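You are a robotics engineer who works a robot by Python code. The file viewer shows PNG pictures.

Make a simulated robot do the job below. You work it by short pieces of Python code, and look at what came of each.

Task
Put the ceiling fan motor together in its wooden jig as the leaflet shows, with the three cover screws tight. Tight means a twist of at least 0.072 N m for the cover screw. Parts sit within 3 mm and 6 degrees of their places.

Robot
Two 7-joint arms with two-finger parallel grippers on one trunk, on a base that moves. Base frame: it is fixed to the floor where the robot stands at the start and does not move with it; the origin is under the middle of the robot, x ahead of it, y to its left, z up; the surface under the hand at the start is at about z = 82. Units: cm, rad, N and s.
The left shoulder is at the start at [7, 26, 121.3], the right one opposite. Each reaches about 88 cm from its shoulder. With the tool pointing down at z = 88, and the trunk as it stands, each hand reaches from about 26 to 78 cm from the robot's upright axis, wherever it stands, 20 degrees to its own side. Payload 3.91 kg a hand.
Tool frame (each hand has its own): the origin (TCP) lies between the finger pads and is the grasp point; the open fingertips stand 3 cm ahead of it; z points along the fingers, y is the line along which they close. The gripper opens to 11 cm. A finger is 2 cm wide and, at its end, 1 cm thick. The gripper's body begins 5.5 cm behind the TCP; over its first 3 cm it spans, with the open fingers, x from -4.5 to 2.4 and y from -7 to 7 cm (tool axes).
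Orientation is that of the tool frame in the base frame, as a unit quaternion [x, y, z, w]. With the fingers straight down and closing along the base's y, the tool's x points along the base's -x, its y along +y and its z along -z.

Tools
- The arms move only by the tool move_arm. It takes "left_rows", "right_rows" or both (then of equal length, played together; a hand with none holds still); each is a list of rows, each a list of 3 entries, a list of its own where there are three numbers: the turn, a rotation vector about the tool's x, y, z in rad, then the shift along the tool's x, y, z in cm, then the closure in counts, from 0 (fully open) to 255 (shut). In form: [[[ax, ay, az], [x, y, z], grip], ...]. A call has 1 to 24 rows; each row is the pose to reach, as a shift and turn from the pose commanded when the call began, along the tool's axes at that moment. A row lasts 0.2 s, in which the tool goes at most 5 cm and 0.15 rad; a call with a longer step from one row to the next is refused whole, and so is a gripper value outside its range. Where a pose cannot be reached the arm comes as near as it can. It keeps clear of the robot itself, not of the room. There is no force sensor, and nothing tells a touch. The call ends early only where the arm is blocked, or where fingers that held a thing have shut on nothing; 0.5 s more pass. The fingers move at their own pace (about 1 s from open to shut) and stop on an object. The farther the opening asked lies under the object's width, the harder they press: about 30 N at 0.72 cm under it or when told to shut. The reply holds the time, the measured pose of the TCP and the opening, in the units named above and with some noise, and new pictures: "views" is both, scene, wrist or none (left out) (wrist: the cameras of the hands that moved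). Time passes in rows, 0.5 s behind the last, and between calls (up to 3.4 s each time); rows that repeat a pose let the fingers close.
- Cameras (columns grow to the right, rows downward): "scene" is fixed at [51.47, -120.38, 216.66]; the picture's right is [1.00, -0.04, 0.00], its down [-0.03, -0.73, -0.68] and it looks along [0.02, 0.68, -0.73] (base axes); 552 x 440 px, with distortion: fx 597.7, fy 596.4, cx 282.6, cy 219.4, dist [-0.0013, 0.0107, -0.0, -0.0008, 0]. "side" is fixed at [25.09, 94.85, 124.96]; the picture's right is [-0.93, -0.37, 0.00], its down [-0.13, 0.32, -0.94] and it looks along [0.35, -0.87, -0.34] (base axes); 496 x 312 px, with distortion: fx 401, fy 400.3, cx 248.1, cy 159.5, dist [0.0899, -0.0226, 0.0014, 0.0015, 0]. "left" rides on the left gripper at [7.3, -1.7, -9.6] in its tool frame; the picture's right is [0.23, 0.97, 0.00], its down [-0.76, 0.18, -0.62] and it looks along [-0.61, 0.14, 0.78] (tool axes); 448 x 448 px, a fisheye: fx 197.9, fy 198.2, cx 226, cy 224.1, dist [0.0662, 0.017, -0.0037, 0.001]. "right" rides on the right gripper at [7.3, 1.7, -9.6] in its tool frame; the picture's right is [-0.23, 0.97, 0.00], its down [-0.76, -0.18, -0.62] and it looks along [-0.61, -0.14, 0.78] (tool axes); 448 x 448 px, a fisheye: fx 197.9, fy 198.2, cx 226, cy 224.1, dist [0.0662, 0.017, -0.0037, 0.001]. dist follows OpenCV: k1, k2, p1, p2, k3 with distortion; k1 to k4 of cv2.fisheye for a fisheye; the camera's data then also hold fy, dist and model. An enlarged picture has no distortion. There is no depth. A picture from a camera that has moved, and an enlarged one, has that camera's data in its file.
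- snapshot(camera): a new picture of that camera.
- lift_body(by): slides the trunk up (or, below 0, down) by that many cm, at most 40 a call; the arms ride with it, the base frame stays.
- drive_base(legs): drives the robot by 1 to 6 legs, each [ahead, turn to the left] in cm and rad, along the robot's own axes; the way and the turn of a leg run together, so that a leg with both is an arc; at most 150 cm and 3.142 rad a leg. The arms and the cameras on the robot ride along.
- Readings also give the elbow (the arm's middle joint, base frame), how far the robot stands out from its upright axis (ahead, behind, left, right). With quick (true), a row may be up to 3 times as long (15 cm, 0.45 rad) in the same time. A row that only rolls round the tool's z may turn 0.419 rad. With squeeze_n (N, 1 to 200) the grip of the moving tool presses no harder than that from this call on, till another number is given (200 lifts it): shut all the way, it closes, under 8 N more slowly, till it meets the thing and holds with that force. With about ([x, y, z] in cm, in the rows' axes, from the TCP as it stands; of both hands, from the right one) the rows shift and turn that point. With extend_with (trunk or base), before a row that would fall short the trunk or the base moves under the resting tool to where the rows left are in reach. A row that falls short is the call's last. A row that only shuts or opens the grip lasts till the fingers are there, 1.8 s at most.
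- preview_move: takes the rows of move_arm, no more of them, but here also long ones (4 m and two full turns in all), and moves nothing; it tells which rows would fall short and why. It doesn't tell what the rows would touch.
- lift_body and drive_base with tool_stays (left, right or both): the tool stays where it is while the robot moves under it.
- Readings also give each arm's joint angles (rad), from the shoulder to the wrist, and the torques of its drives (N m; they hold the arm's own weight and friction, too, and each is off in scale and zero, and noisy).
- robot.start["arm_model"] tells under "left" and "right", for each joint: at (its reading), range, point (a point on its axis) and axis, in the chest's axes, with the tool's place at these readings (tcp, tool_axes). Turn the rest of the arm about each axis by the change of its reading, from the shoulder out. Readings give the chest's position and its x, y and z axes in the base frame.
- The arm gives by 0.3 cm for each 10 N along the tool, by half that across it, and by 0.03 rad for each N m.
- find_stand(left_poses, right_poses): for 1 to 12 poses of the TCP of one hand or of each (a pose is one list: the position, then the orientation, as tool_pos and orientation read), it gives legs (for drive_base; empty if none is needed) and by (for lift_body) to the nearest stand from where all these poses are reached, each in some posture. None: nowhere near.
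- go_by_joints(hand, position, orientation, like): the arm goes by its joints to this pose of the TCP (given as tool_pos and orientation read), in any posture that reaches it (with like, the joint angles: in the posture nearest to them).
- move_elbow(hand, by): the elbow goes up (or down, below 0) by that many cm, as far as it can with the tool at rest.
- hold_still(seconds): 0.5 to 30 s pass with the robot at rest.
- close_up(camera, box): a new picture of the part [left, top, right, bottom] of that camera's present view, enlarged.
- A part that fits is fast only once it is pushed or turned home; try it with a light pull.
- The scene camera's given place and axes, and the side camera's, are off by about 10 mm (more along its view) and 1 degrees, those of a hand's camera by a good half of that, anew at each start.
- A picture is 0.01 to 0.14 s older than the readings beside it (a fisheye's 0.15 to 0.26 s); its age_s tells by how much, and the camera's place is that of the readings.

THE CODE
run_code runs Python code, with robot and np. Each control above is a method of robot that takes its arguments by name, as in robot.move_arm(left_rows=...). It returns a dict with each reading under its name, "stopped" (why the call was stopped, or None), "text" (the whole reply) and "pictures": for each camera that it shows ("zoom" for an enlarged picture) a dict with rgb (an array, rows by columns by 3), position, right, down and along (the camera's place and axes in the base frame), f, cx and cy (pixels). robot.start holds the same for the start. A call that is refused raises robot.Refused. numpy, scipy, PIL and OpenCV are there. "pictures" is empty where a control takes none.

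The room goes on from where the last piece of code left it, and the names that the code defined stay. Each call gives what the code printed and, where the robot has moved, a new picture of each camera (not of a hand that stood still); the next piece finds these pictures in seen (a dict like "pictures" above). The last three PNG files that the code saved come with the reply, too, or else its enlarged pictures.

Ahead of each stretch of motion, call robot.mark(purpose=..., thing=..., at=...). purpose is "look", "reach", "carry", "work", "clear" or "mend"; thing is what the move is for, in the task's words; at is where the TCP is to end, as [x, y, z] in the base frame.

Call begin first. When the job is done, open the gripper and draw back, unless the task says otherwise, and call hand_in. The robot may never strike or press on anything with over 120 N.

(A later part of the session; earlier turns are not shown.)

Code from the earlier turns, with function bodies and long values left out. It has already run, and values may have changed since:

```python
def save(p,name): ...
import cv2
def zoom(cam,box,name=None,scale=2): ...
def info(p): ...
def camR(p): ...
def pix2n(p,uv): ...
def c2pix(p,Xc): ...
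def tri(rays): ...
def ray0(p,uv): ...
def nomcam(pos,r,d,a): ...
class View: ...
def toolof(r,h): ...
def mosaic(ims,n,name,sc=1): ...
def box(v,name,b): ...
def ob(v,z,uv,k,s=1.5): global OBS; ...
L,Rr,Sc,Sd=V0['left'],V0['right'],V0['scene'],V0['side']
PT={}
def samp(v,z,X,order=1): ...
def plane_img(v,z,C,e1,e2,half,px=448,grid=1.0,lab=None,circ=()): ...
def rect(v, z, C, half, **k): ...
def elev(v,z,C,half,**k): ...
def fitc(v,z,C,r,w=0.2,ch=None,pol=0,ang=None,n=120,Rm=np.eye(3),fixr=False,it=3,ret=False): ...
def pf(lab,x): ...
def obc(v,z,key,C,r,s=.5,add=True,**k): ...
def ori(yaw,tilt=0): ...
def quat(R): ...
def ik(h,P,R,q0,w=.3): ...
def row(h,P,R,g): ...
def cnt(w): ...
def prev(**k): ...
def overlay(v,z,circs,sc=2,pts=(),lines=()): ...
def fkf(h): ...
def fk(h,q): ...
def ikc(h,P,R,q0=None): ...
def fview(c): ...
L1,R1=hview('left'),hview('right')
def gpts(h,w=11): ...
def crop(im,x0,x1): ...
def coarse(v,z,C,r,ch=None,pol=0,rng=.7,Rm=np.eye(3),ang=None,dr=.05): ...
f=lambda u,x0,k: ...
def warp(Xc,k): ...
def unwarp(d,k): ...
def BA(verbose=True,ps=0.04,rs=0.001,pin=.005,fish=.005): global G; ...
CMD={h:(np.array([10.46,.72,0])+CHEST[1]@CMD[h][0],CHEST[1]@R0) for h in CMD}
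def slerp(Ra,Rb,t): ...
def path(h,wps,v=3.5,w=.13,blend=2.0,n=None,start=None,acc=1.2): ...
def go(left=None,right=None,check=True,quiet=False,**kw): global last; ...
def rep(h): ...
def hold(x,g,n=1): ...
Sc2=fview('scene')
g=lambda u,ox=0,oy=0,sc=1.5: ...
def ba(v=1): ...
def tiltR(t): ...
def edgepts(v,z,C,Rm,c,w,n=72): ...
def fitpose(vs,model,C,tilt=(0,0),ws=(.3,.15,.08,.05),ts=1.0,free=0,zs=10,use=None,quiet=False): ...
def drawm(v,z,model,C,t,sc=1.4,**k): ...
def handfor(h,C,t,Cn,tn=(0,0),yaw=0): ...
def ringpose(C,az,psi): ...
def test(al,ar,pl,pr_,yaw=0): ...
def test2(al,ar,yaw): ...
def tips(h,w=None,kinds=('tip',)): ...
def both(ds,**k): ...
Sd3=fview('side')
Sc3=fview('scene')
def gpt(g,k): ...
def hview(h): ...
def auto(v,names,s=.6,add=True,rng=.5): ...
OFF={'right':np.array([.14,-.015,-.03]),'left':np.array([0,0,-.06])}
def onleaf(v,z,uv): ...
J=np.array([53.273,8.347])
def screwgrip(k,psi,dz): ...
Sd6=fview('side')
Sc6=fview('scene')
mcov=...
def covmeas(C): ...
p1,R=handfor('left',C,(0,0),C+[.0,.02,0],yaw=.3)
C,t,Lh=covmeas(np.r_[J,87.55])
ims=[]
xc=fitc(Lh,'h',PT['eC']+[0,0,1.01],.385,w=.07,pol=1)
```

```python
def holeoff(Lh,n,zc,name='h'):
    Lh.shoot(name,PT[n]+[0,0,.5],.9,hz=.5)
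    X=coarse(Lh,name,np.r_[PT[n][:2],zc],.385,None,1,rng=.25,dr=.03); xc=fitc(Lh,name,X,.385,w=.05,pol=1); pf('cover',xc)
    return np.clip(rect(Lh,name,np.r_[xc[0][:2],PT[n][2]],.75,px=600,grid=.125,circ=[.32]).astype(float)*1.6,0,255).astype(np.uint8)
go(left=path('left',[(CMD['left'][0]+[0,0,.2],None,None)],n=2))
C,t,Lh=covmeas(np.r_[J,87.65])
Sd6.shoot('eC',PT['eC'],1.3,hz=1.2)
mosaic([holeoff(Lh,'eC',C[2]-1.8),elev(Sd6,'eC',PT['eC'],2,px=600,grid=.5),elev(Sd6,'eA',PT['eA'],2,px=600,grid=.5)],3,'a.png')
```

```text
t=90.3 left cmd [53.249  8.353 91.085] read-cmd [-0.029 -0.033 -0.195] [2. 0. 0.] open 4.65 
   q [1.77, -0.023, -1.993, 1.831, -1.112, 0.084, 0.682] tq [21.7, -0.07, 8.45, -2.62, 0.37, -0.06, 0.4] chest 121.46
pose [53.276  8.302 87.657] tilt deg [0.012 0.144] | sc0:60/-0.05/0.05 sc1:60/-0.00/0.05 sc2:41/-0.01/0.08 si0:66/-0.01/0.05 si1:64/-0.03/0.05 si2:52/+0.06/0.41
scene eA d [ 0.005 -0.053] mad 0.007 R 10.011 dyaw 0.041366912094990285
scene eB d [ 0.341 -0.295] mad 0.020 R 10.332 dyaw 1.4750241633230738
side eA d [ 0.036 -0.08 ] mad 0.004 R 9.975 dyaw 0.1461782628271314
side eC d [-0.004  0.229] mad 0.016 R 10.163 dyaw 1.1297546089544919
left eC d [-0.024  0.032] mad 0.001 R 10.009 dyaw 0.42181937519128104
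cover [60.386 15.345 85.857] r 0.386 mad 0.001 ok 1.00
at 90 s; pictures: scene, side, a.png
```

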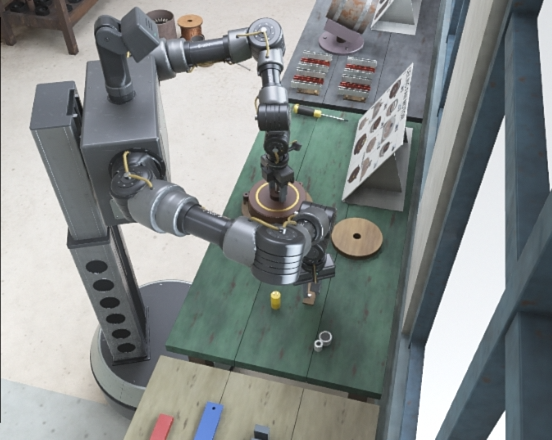

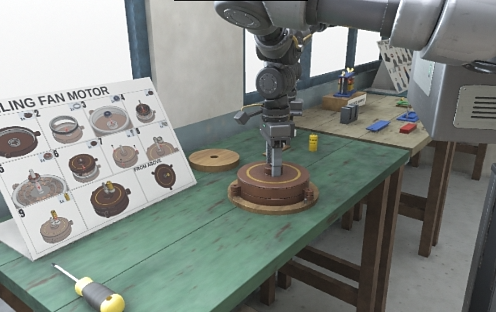

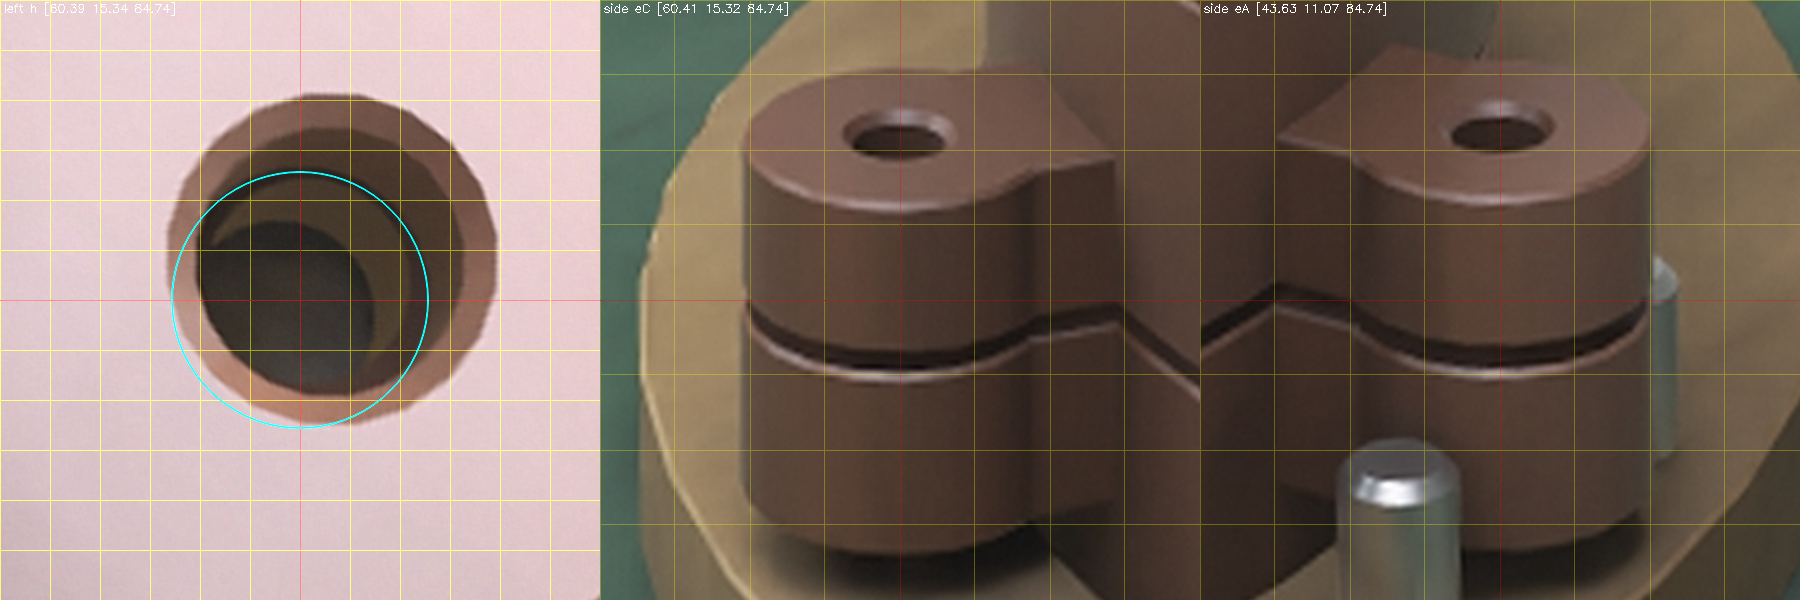

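```python
a=path('left',[(CMD['left'][0]+[0,.035,-.36],None,None)],n=3)
go(left=a+hold(a[-1],255,2))
C,t,Lh=covmeas(np.r_[J,87.55]); COV=C
Sd6.shoot('eC',PT['eC'],1.3,hz=1.2)
mosaic([holeoff(Lh,'eC',C[2]-1.8),elev(Sd6,'eC',PT['eC'],2,px=600,grid=.5),elev(Sd6,'eA',PT['eA'],2,px=600,grid=.5)],3,'a.png')
```

```text
t=91.4 left cmd [53.249  8.388 90.725] read-cmd [ 0.081 -0.068  0.105] [2. 0. 0.] open 4.65 
   q [1.766, -0.021, -1.995, 1.831, -1.11, 0.08, 0.681] tq [20.36, -0.37, 6.45, -2.71, 0.0, -0.14, 0.38] chest 121.47
pose [53.253  8.356 87.547] tilt deg [-0.012  0.064] | sc0:60/-0.06/0.06 sc1:60/-0.02/0.04 sc2:43/+0.01/0.08 si0:66/-0.01/0.04 si1:64/-0.03/0.05 si2:50/-0.05/0.31
scene eA d [-0.009 -0.016] mad 0.006 R 9.999 dyaw 0.11779961247631536
scene eB d [ 0.239 -0.274] mad 0.022 R 10.342 dyaw 1.0058233368578944
side eA d [0.003 0.015] mad 0.005 R 9.995 dyaw -0.07102135698064706
side eC d [-0.073  0.288] mad 0.018 R 10.135 dyaw 1.3405142674242043
left eC d [-0.035  0.04 ] mad 0.001 R 9.986 dyaw 0.19300935423668417
cover [60.374 15.354 85.747] r 0.380 mad 0.001 ok 1.00
at 91 s; pictures: scene, side, a.png
```

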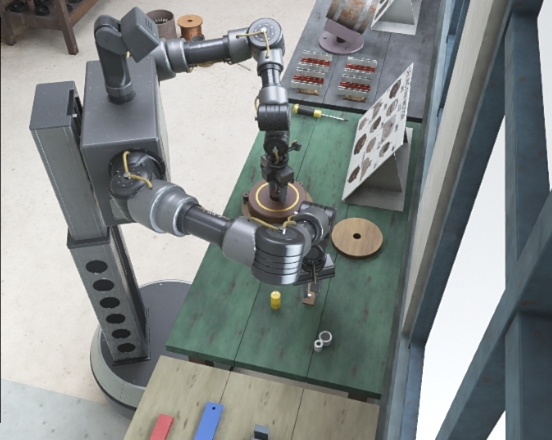

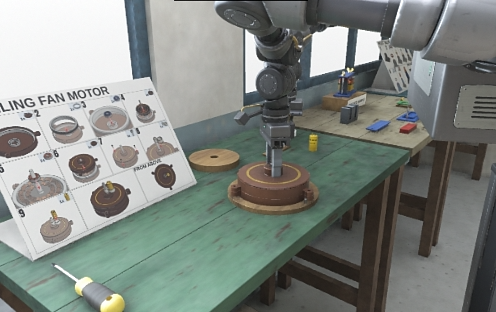

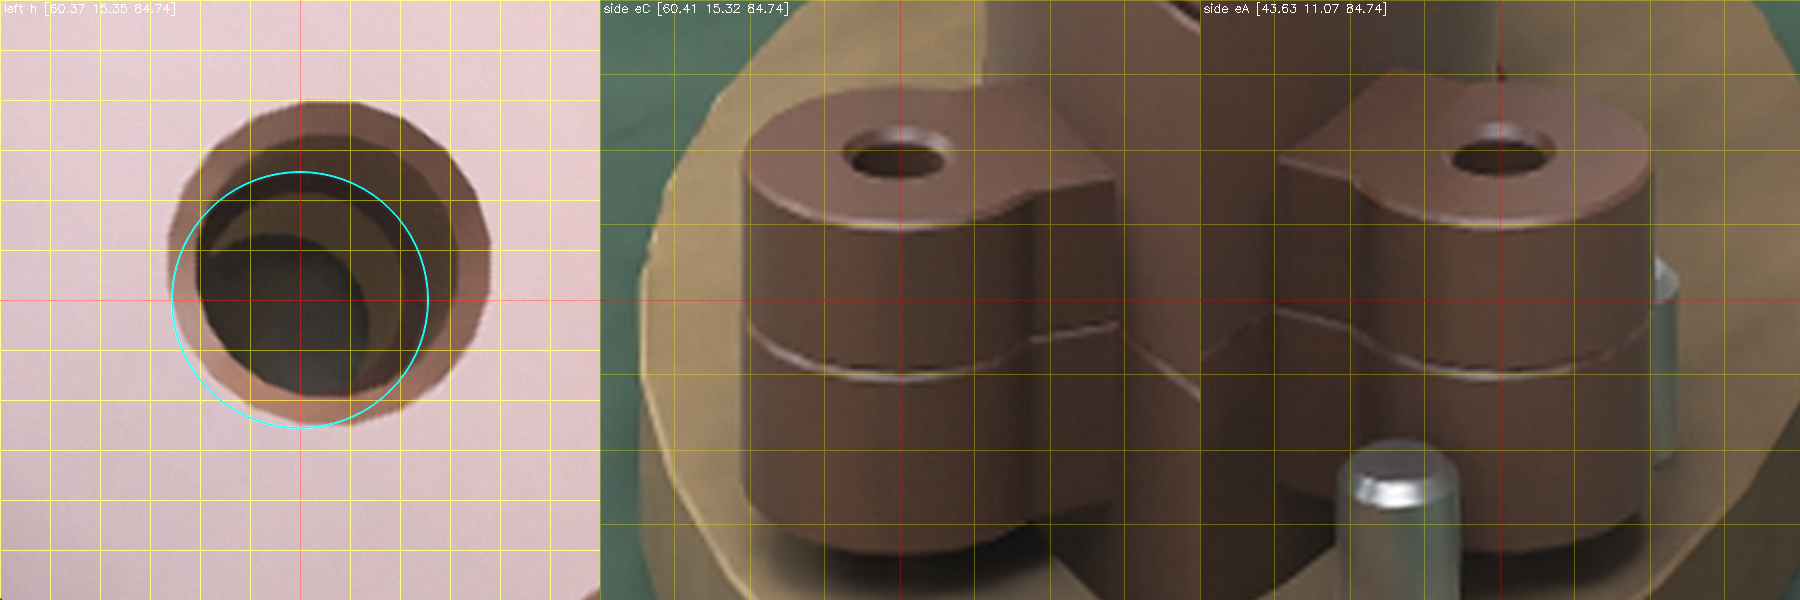

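```python
TIP,e=tri([Sc.ray('drv',(523,188)),L.ray('drv',(91,325)),Sd.ray('full',(52.3,263.3))]);print('tip',TIP,e)
NECK,e=tri([Sc.ray('drv',(300,137)),L.ray('drv',(211,252)),L1.ray('drv',(218,263))]);print('neck',NECK,e)
u=(TIP-NECK)/np.linalg.norm(TIP-NECK); print(u,np.degrees(np.arctan2(u[1],u[0])),np.linalg.norm(TIP-NECK))
def along(v,z,C,u,half,px=900):
    d=C-v.pose()[0]; n=np.cross(u,d);n/=np.linalg.norm(n); im=plane_img(v,z,C,u,n,half,px=px); return im[int(px*.35):int(px*.65)]
Sd6.shoot('drv',NECK,10,hz=2)
mosaic([along(v,z,NECK,u,12,1200) for v,z in[(L,'drv'),(Sc2,'gl'),(Sc,'drv'),(Sd6,'drv')]],1,'a.png')
R6=hview('right'); R6.shoot('s',PT['s3'],1.8,hz=1)
mscr=[(0,.345,'far',dict(pol=-1)),(-.11,.45,'all',dict(pol=-1))]
mosaic([overlay(R6,'s',[(PT['s3'],.35),(PT['s3']-[0,0,.11],.45)],1.5,pts=tips('right')),rect(R6,'s',PT['s3'],1,px=670,grid=.1)],2,'b.png')
```

```text
tip [79.747 50.824 82.435] [np.float64(0.09744971080492074), np.float64(0.07506587274483097), np.float64(0.030974435118392006)]
neck [70.384 54.89  82.569] [np.float64(0.22991733554308455), np.float64(0.1804034747668818), np.float64(0.33939271972124396)]
[ 0.917 -0.398 -0.013] -23.473261911383016 10.209233869450294
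at 91 s; pictures: a.png, b.png
```

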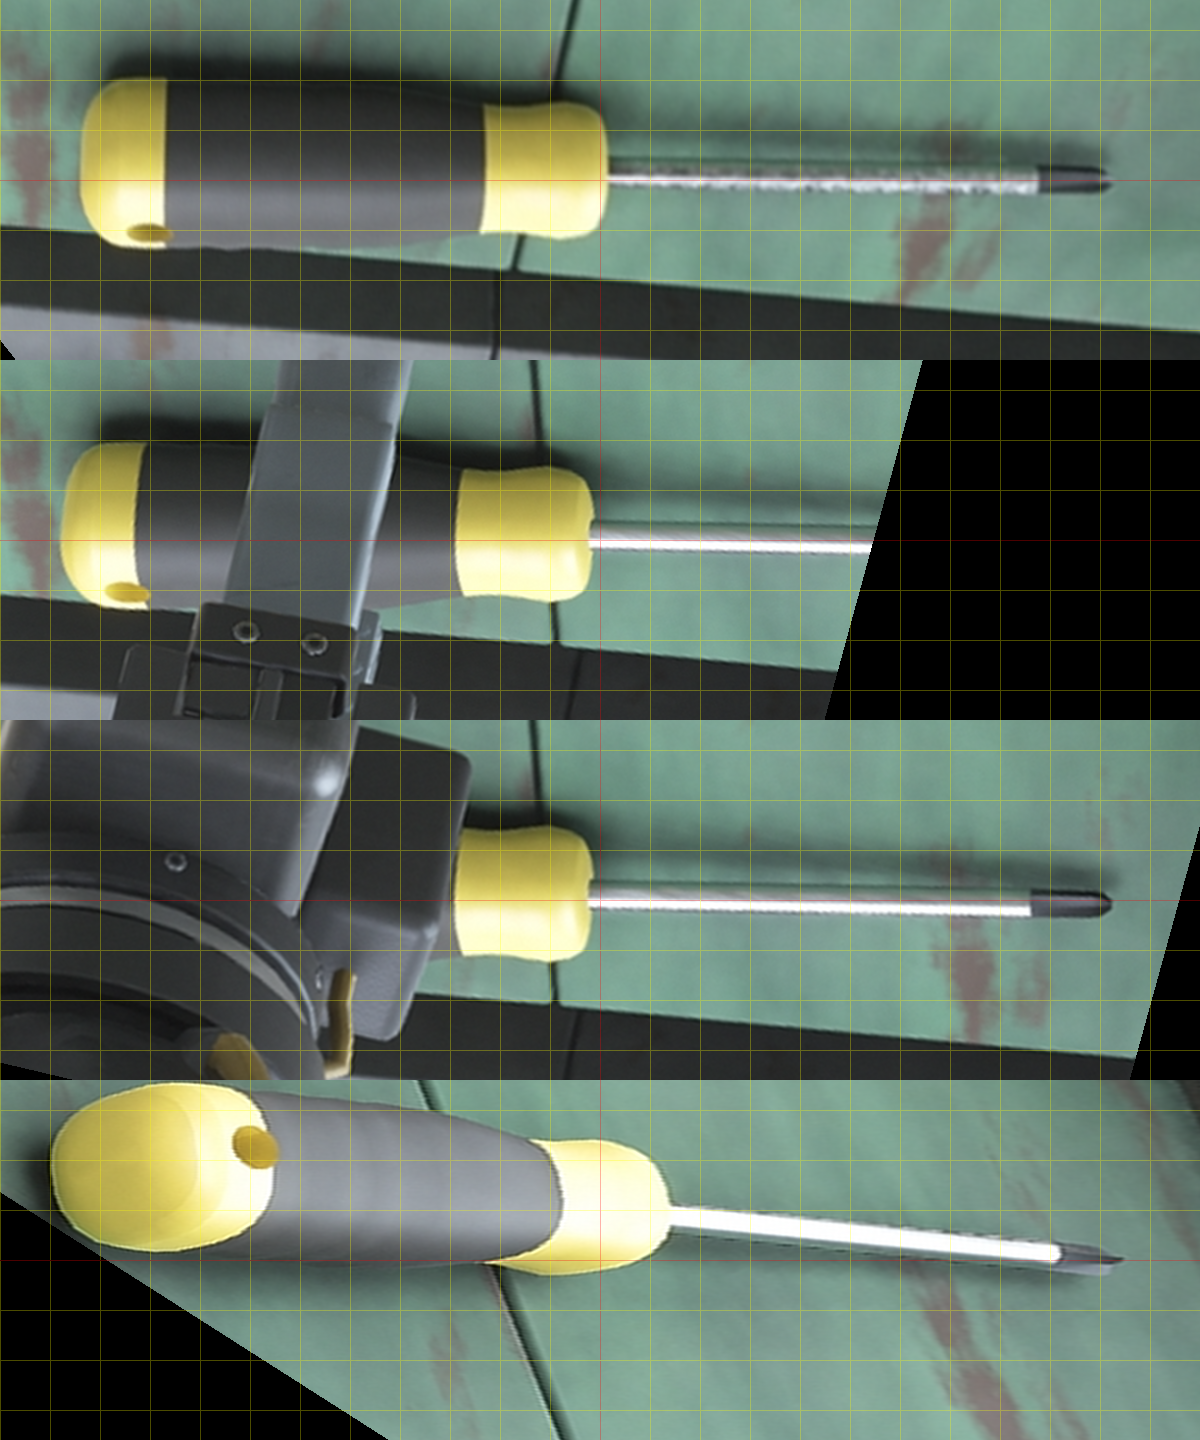

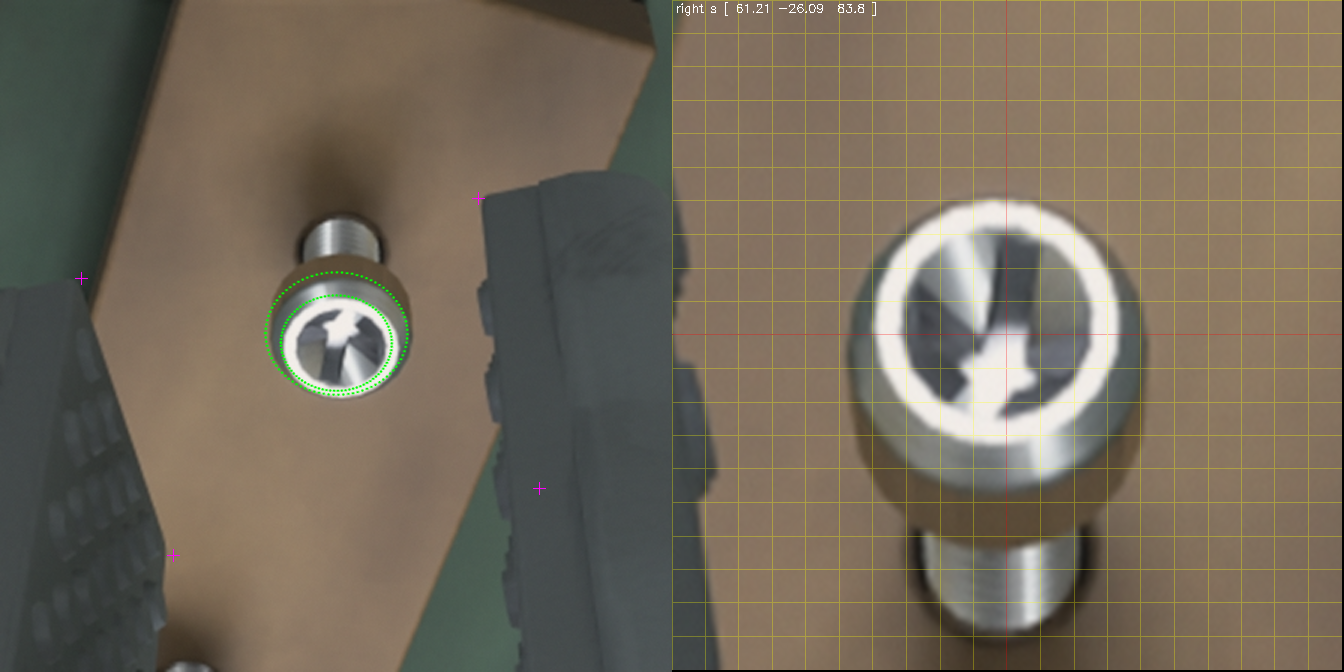

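```python
p=CMD['left'][0].copy(); R=CMD['left'][1]; s=(p+[0,0,.1],R,cnt(6.4))
DG=np.array([68.3,55.7,83.3])
b=[(p,R,cnt(5.2)),s]+path('left',[(p+[0,0,4],None,None),(p+[4,7,5],ori(-152),None),(DG+[-1,-3,10],ori(-203.5),cnt(5)),(DG+[0,0,7],None,None)],start=s,v=3.8,acc=1.,blend=2.5)
ps,Rs=screwgrip('s3',104.3,-.63); ps+=[-.025,.03,0]
a=path('right',[(ps,Rs,cnt(1.9))],n=6)
robot.mark(purpose='clear',thing='top cover',at=(DG+[0,0,7]).tolist())
print(len(b)); go(left=b,right=a,squeeze_n=12)
R6=hview('right');Sd7=fview('side');Sc7=fview('scene')
for v in(R6,Sd7,Sc7): v.shoot('s',PT['s3'],1.8,hz=1)
for v in(Sc7,Sd7): v.shoot('c',COV-[0,0,1],8,hz=2)
C,t,_=fitpose([(Sc7,'c'),(Sd7,'c')],mcov,COV)
mosaic([overlay(v,'s',[(PT['s3'],.35)],1.15,pts=tips('right')) for v in(R6,Sd7,Sc7)],3,'a.png')
```

```text
20
t=95.9 left cmd [68.3 55.7 90.3] read-cmd [ 0.04  0.04 -0.02] [1. 4. 1.] open 4.97 
   q [1.655, 0.475, -2.283, 0.698, -1.161, 0.553, -1.815] tq [24.69, -3.11, 3.38, -4.72, 0.51, -0.17, 0.45] chest 121.26
t=95.9 right cmd [ 61.158 -26.48   86.201] read-cmd [ 0.272 -0.07  -0.031] [ 2. -1. -6.] open 1.85 
   q [1.73, 0.813, -2.168, 1.937, -1.08, -0.065, 0.979] tq [17.94, -2.57, 6.55, 0.53, -0.01, -0.08, 0.17] chest 121.26
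pose [53.26   8.371 87.549] tilt deg [-0.009  0.076] | sc0:70/-0.05/0.05 sc1:70/-0.00/0.05 sc2:58/-0.06/0.12 si0:66/-0.01/0.04 si1:65/-0.04/0.05 si2:59/+0.03/0.21
at 96 s; pictures: scene, right, left, side, a.png
```

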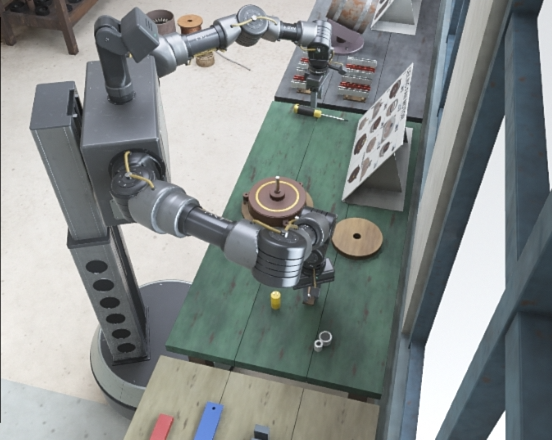

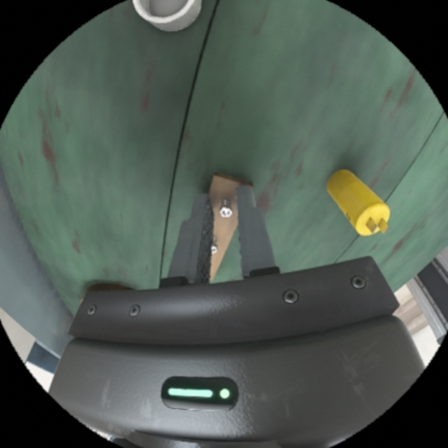

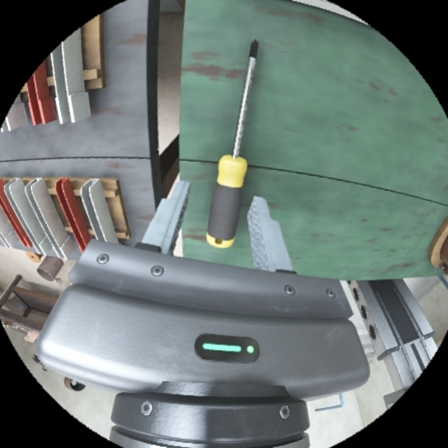

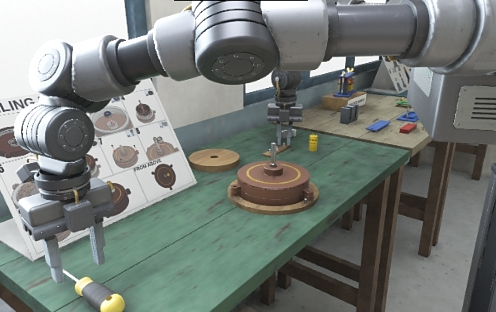

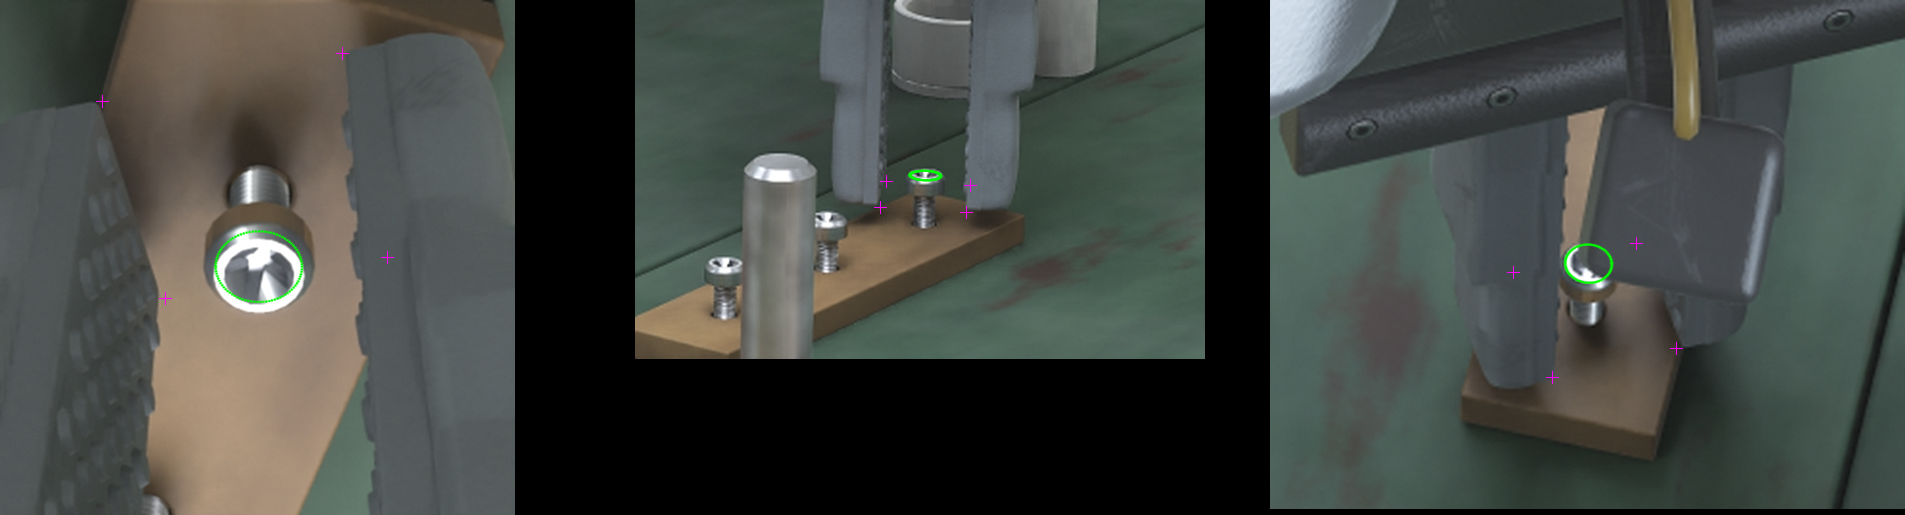

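```python
EZ=85.75
def carry_screw(k,e,psi,via):
    p=CMD['right'][0].copy(); R=CMD['right'][1]; s=(p,R,255); Rq=ori(psi)
    inh=R.T@(PT[k]-p-OFF['right']); q=np.r_[PT[e][:2],EZ+2.35]-Rq@inh-OFF['right']
    robot.mark(purpose='carry',thing='cover screw',at=(q-[0,0,1.5]).tolist())
    a=[s]+path('right',[(p+[0,0,3.5],None,None)]+via(p,q,Rq)+[(q+[0,0,2.5],Rq,None),(q,None,None)],start=s,v=3.6,acc=.7,blend=1.5,w=.14)
    go(right=a+[a[-1]])
carry_screw('s3','eB',104.3,lambda p,q,Rq:[])
def screwlook(e,z,cams=('right','side','scene')):
    X=np.r_[PT[e][:2],z]; V=[hview(c) if c=='right' else fview(c) for c in cams]
    for v in V: v.shoot('s',(X+np.r_[X[:2],EZ])/2,1.2,hz=1.2)
    return V,X
V,X=screwlook('eB',EZ+2.35)
def sdraw(V,X,e,t=(0,0)): mosaic([overlay(v,'s',[(X,.36),(X-tiltR(t)[:,2]*1.9,.22),(np.r_[PT[e][:2],EZ],.385)],1.6) for v in V],2,'a.png')
sdraw(V,X,'eB')
```

```text
t=99.9 right cmd [55.679 -1.74  90.5  ] read-cmd [ 0.141  0.06  -0.01 ] [ 2. -1. -0.] open 0.85 
   q [1.737, 0.199, -1.983, 1.951, -1.159, 0.014, 1.621] tq [20.2, 0.1, 6.79, 0.29, 0.02, -0.05, 0.2] chest 121.36
at 100 s; pictures: scene, right, side, a.png
```

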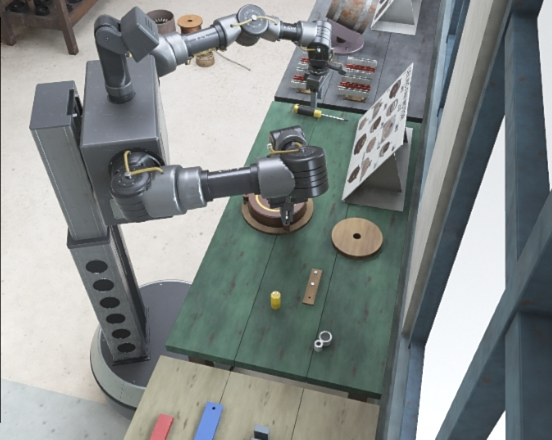

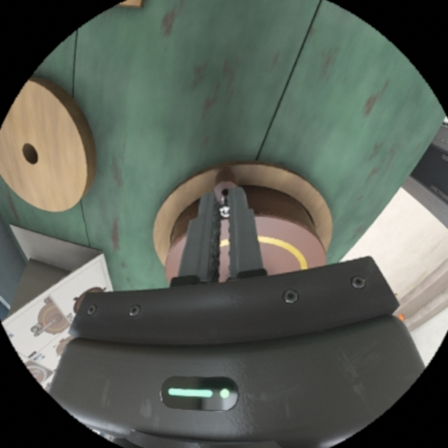

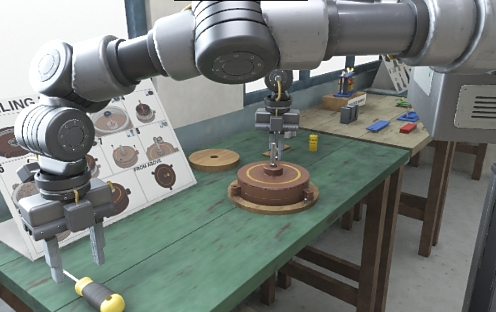

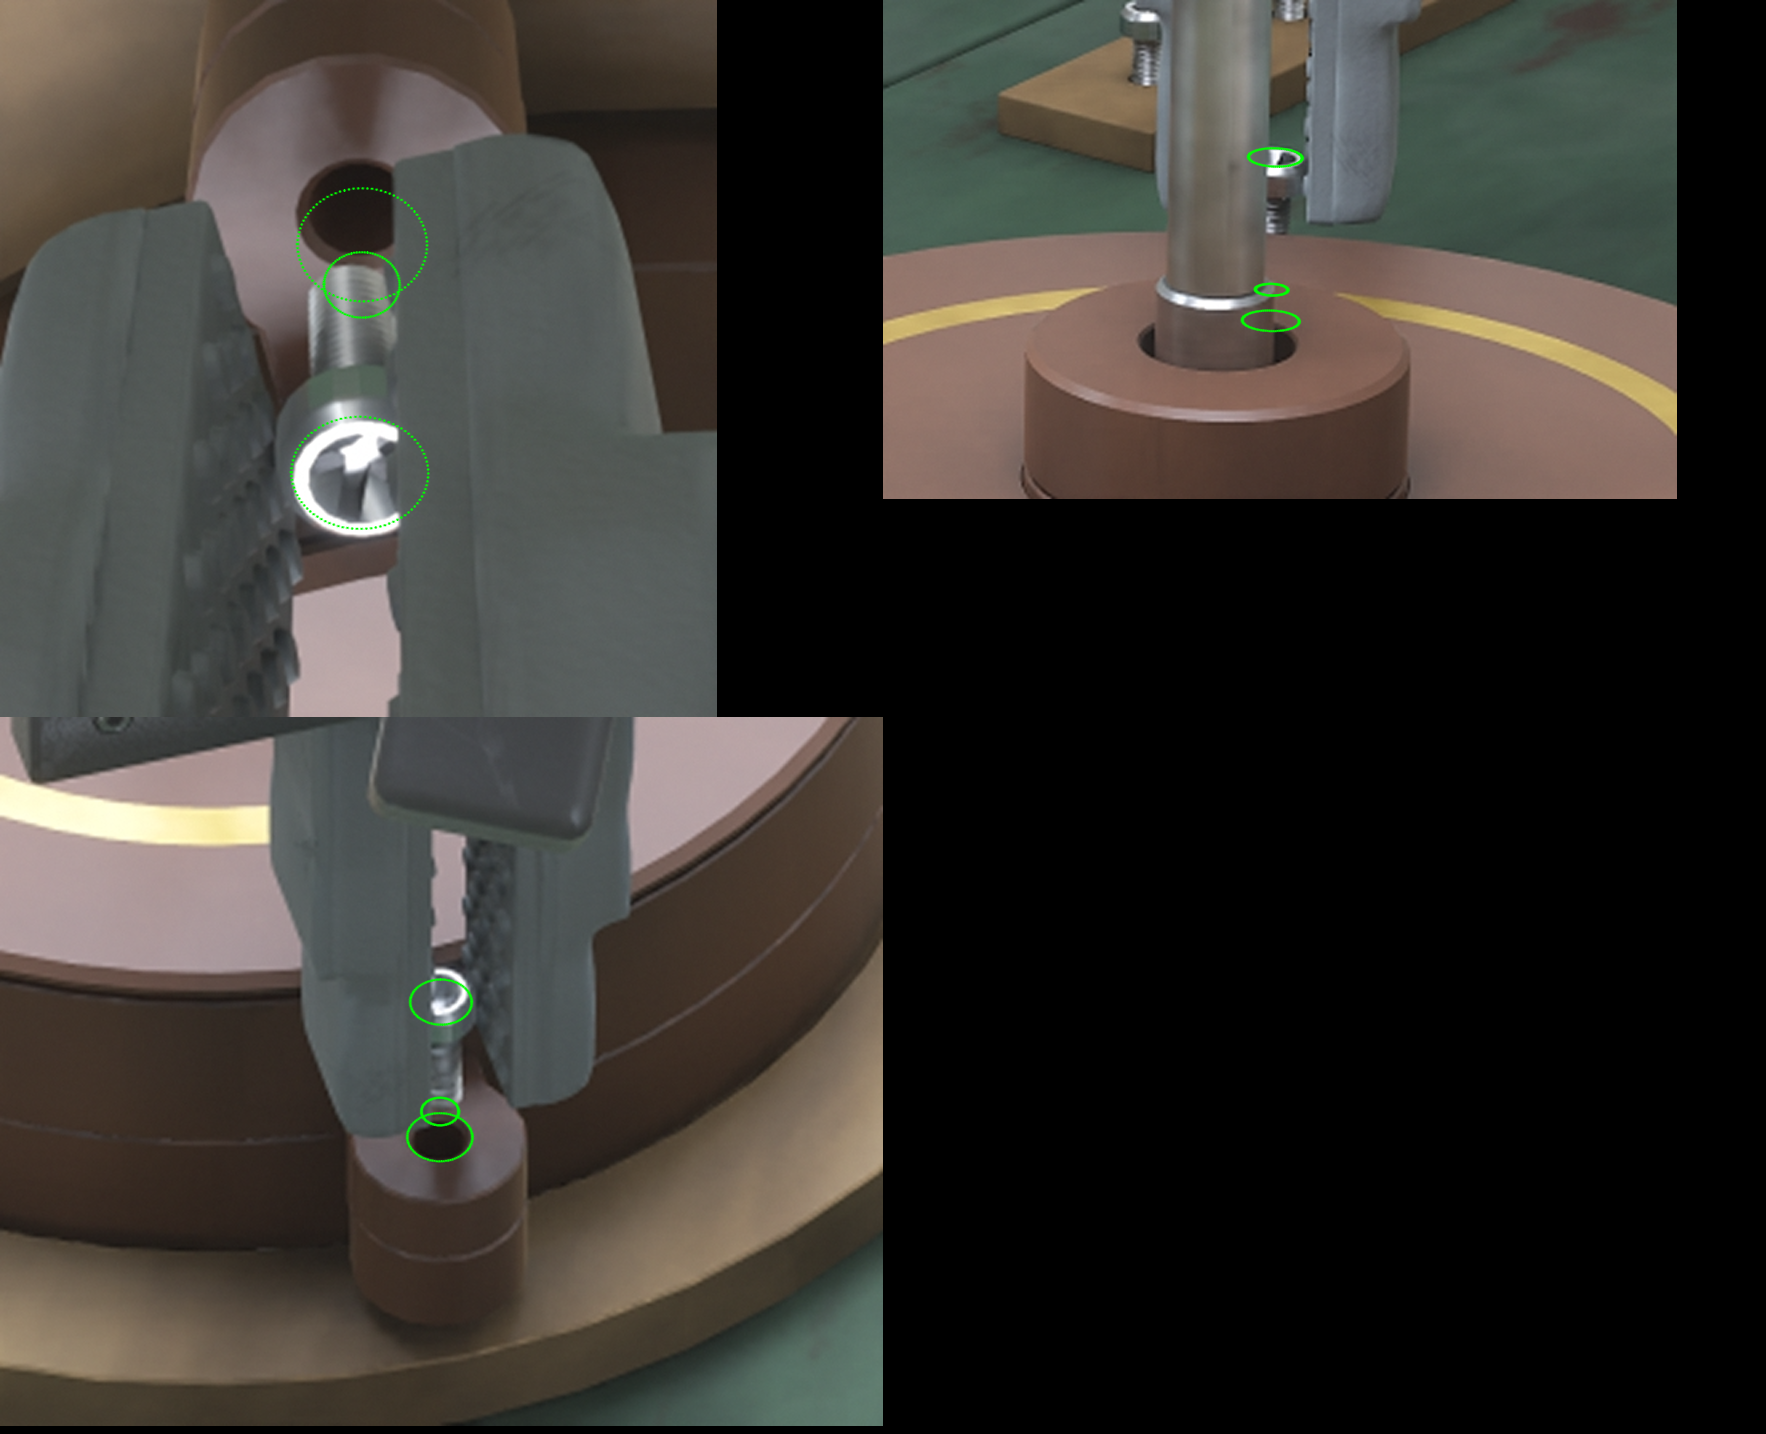

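```python
def put_screw(dx,dy,dz):
    p=CMD['right'][0]+CMD['right'][1]@[dx,dy,0]
    a=path('right',[(p-[0,0,.2],None,None),(p-[0,0,dz],None,None)],v=.35,acc=.2,blend=.08); go(right=a+[a[-1]])
put_screw(.165,0,1.63)
V,X=screwlook('eB',86.52,('right','scene')); sdraw(V,X,'eB')
```

```text
t=101.6 right cmd [55.719 -1.9   88.87 ] read-cmd [ 0.101  0.06  -0.04 ] [ 0.  0. -0.] open 0.86 
   q [1.703, 0.201, -2.0, 1.936, -1.148, -0.017, 1.602] tq [20.25, 0.66, 7.17, 0.68, -0.12, -0.01, 0.2] chest 121.36
at 102 s; pictures: scene, right, side, a.png
```

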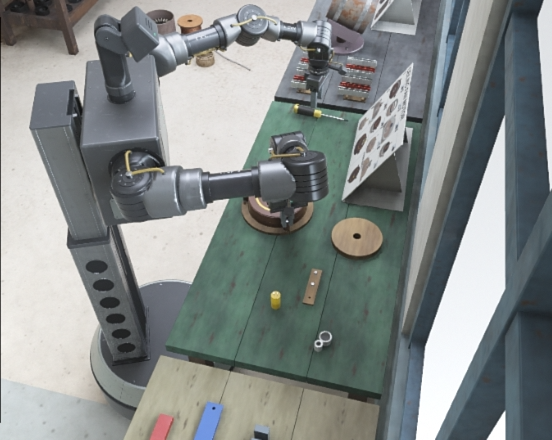

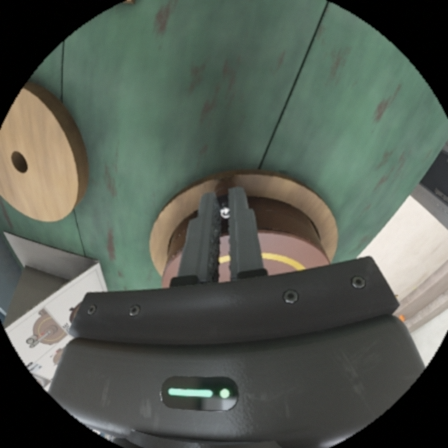

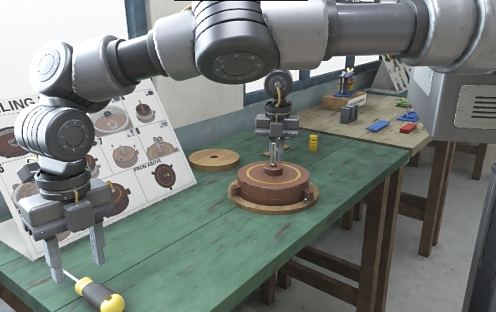

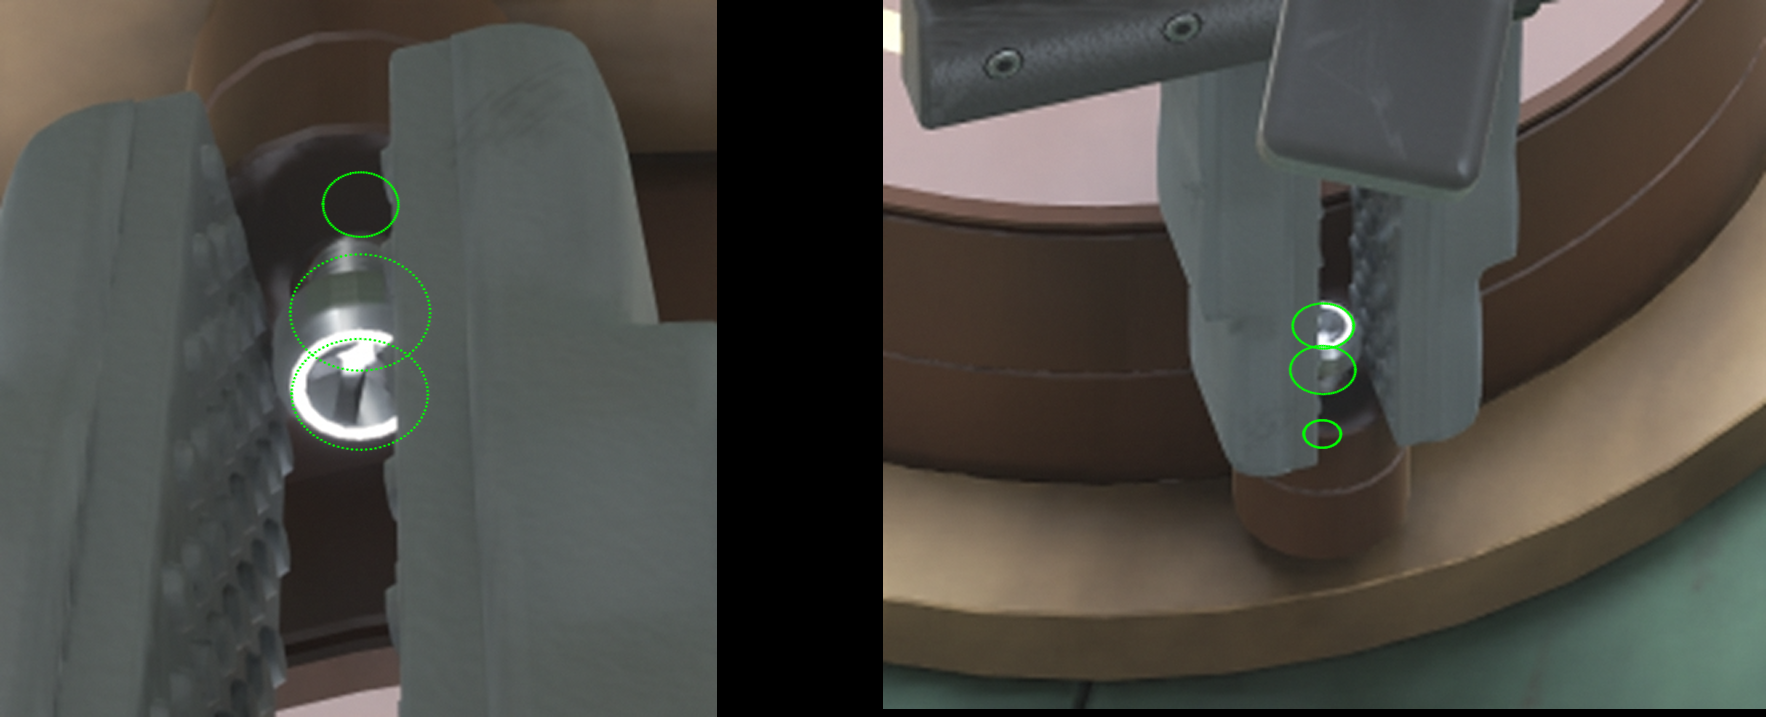

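```python
def fetch_screw(k,psi,via=lambda p,q,Rq:[]):
    p=CMD['right'][0].copy(); R=CMD['right'][1]; s=(p,R,cnt(2.0)); q,Rq=screwgrip(k,psi,-.62); q=q-Rq[:,0]*.05+[-.04,0,0]
    robot.mark(purpose='reach',thing='cover screw',at=q.tolist())
    a=[s]+path('right',[(p+[0,0,3],None,None)]+via(p,q,Rq)+[(q+[0,0,3],Rq,None),(q,None,None)],start=s,v=3.6,acc=.7,blend=1.5,w=.14)
    go(right=a+[a[-1]])
    V=[hview('right'),fview('side'),fview('scene')]
    for v in V: v.shoot('s',PT[k],1.8,hz=1)
    mosaic([overlay(v,'s',[(PT[k],.35)],1.15,pts=tips('right')) for v in V],3,'a.png')
fetch_screw('s1',164.3)
Sc7.shoot('B',PT['eB']+[0,0,1],1.2);mosaic([overlay(Sc7,'B',[(np.r_[PT['eB'][:2],86.5],.36)],1.2)],1,'b.png')
```

```text
t=105.7 right cmd [ 63.591 -18.52   86.211] read-cmd [ 0.259  0.05  -0.061] [-2.  0.  3.] open 2.03 
   q [1.719, 0.581, -2.168, 1.827, -1.044, -0.003, 0.058] tq [21.08, -0.48, 6.68, 0.54, -0.01, -0.1, 0.22] chest 121.64
at 106 s; pictures: scene, right, side, a.png, b.png
```

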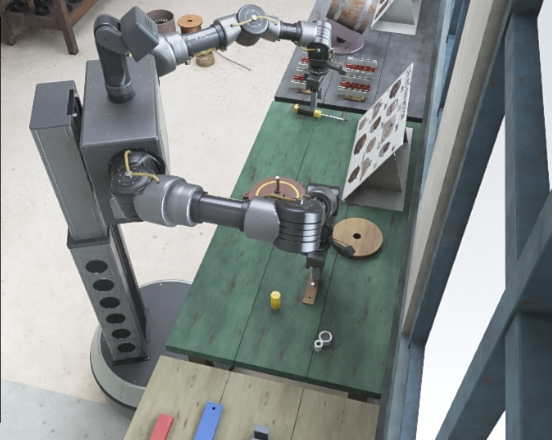

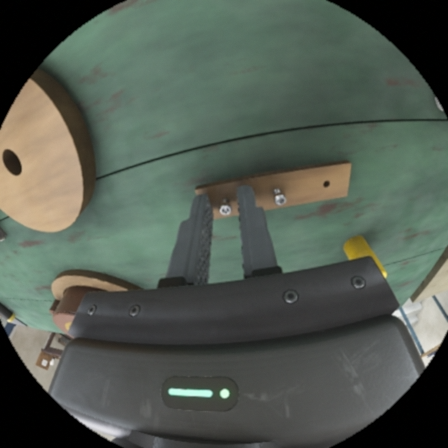

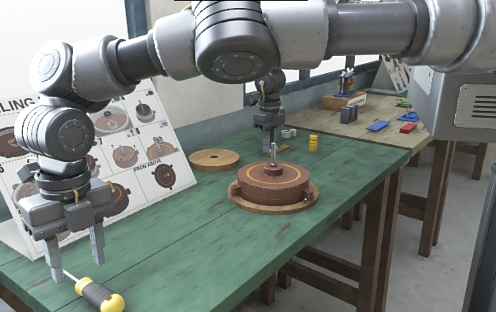

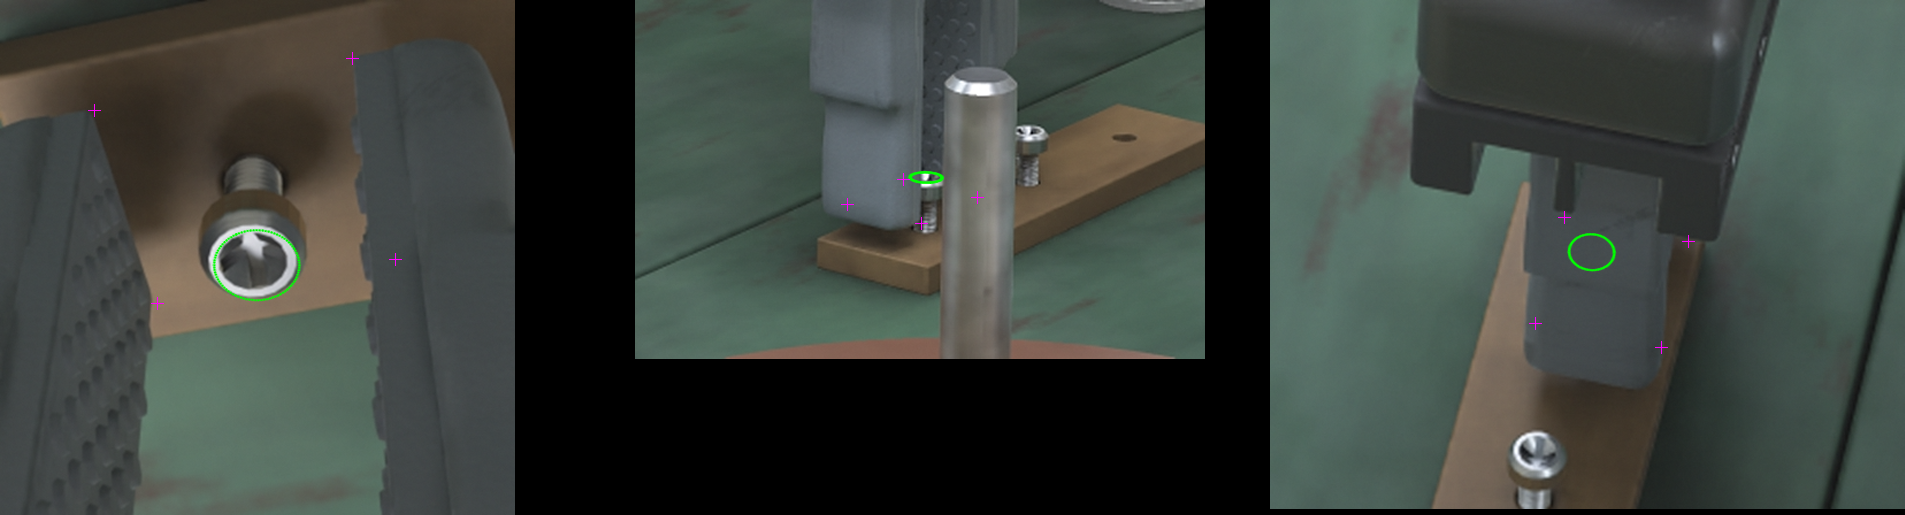

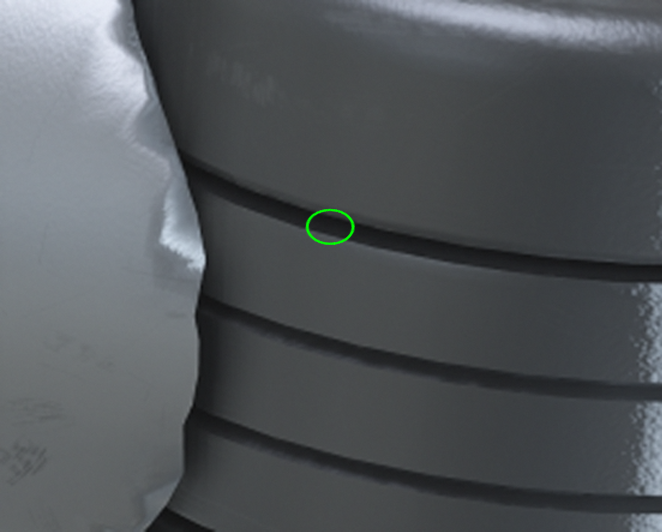

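```python
def sdraw(V,X,e,t=(0,0)): mosaic([overlay(v,'s',[(X,.36),(X-tiltR(t)[:,2]*1.74,.22),(np.r_[PT[e][:2],EZ],.385)],1.6) for v in V],2,'a.png')
carry_screw('s1','eC',224.3,lambda p,q,Rq:[([64.5,3,93.5],ori(203),None)])
V,X=screwlook('eC',EZ+2.35,('right','side')); sdraw(V,X,'eC')
Sc7.shoot('B',PT['eB']+[0,0,1],1.2);mosaic([elev(Sc7,'B',np.r_[PT['eB'][:2],86],1.5,px=450,grid=.5)],1,'b.png')
```

```text
t=110.5 right cmd [60.536 15.576 90.51 ] read-cmd [ 0.284  0.094 -0.06 ] [2. 1. 0.] open 0.84 
   q [1.765, -0.281, -2.129, 1.251, -1.03, 0.36, -0.613] tq [21.3, 1.92, 5.69, -2.28, 0.04, -0.06, 0.17] chest 121.6
at 111 s; pictures: scene, right, side, a.png, b.png
```

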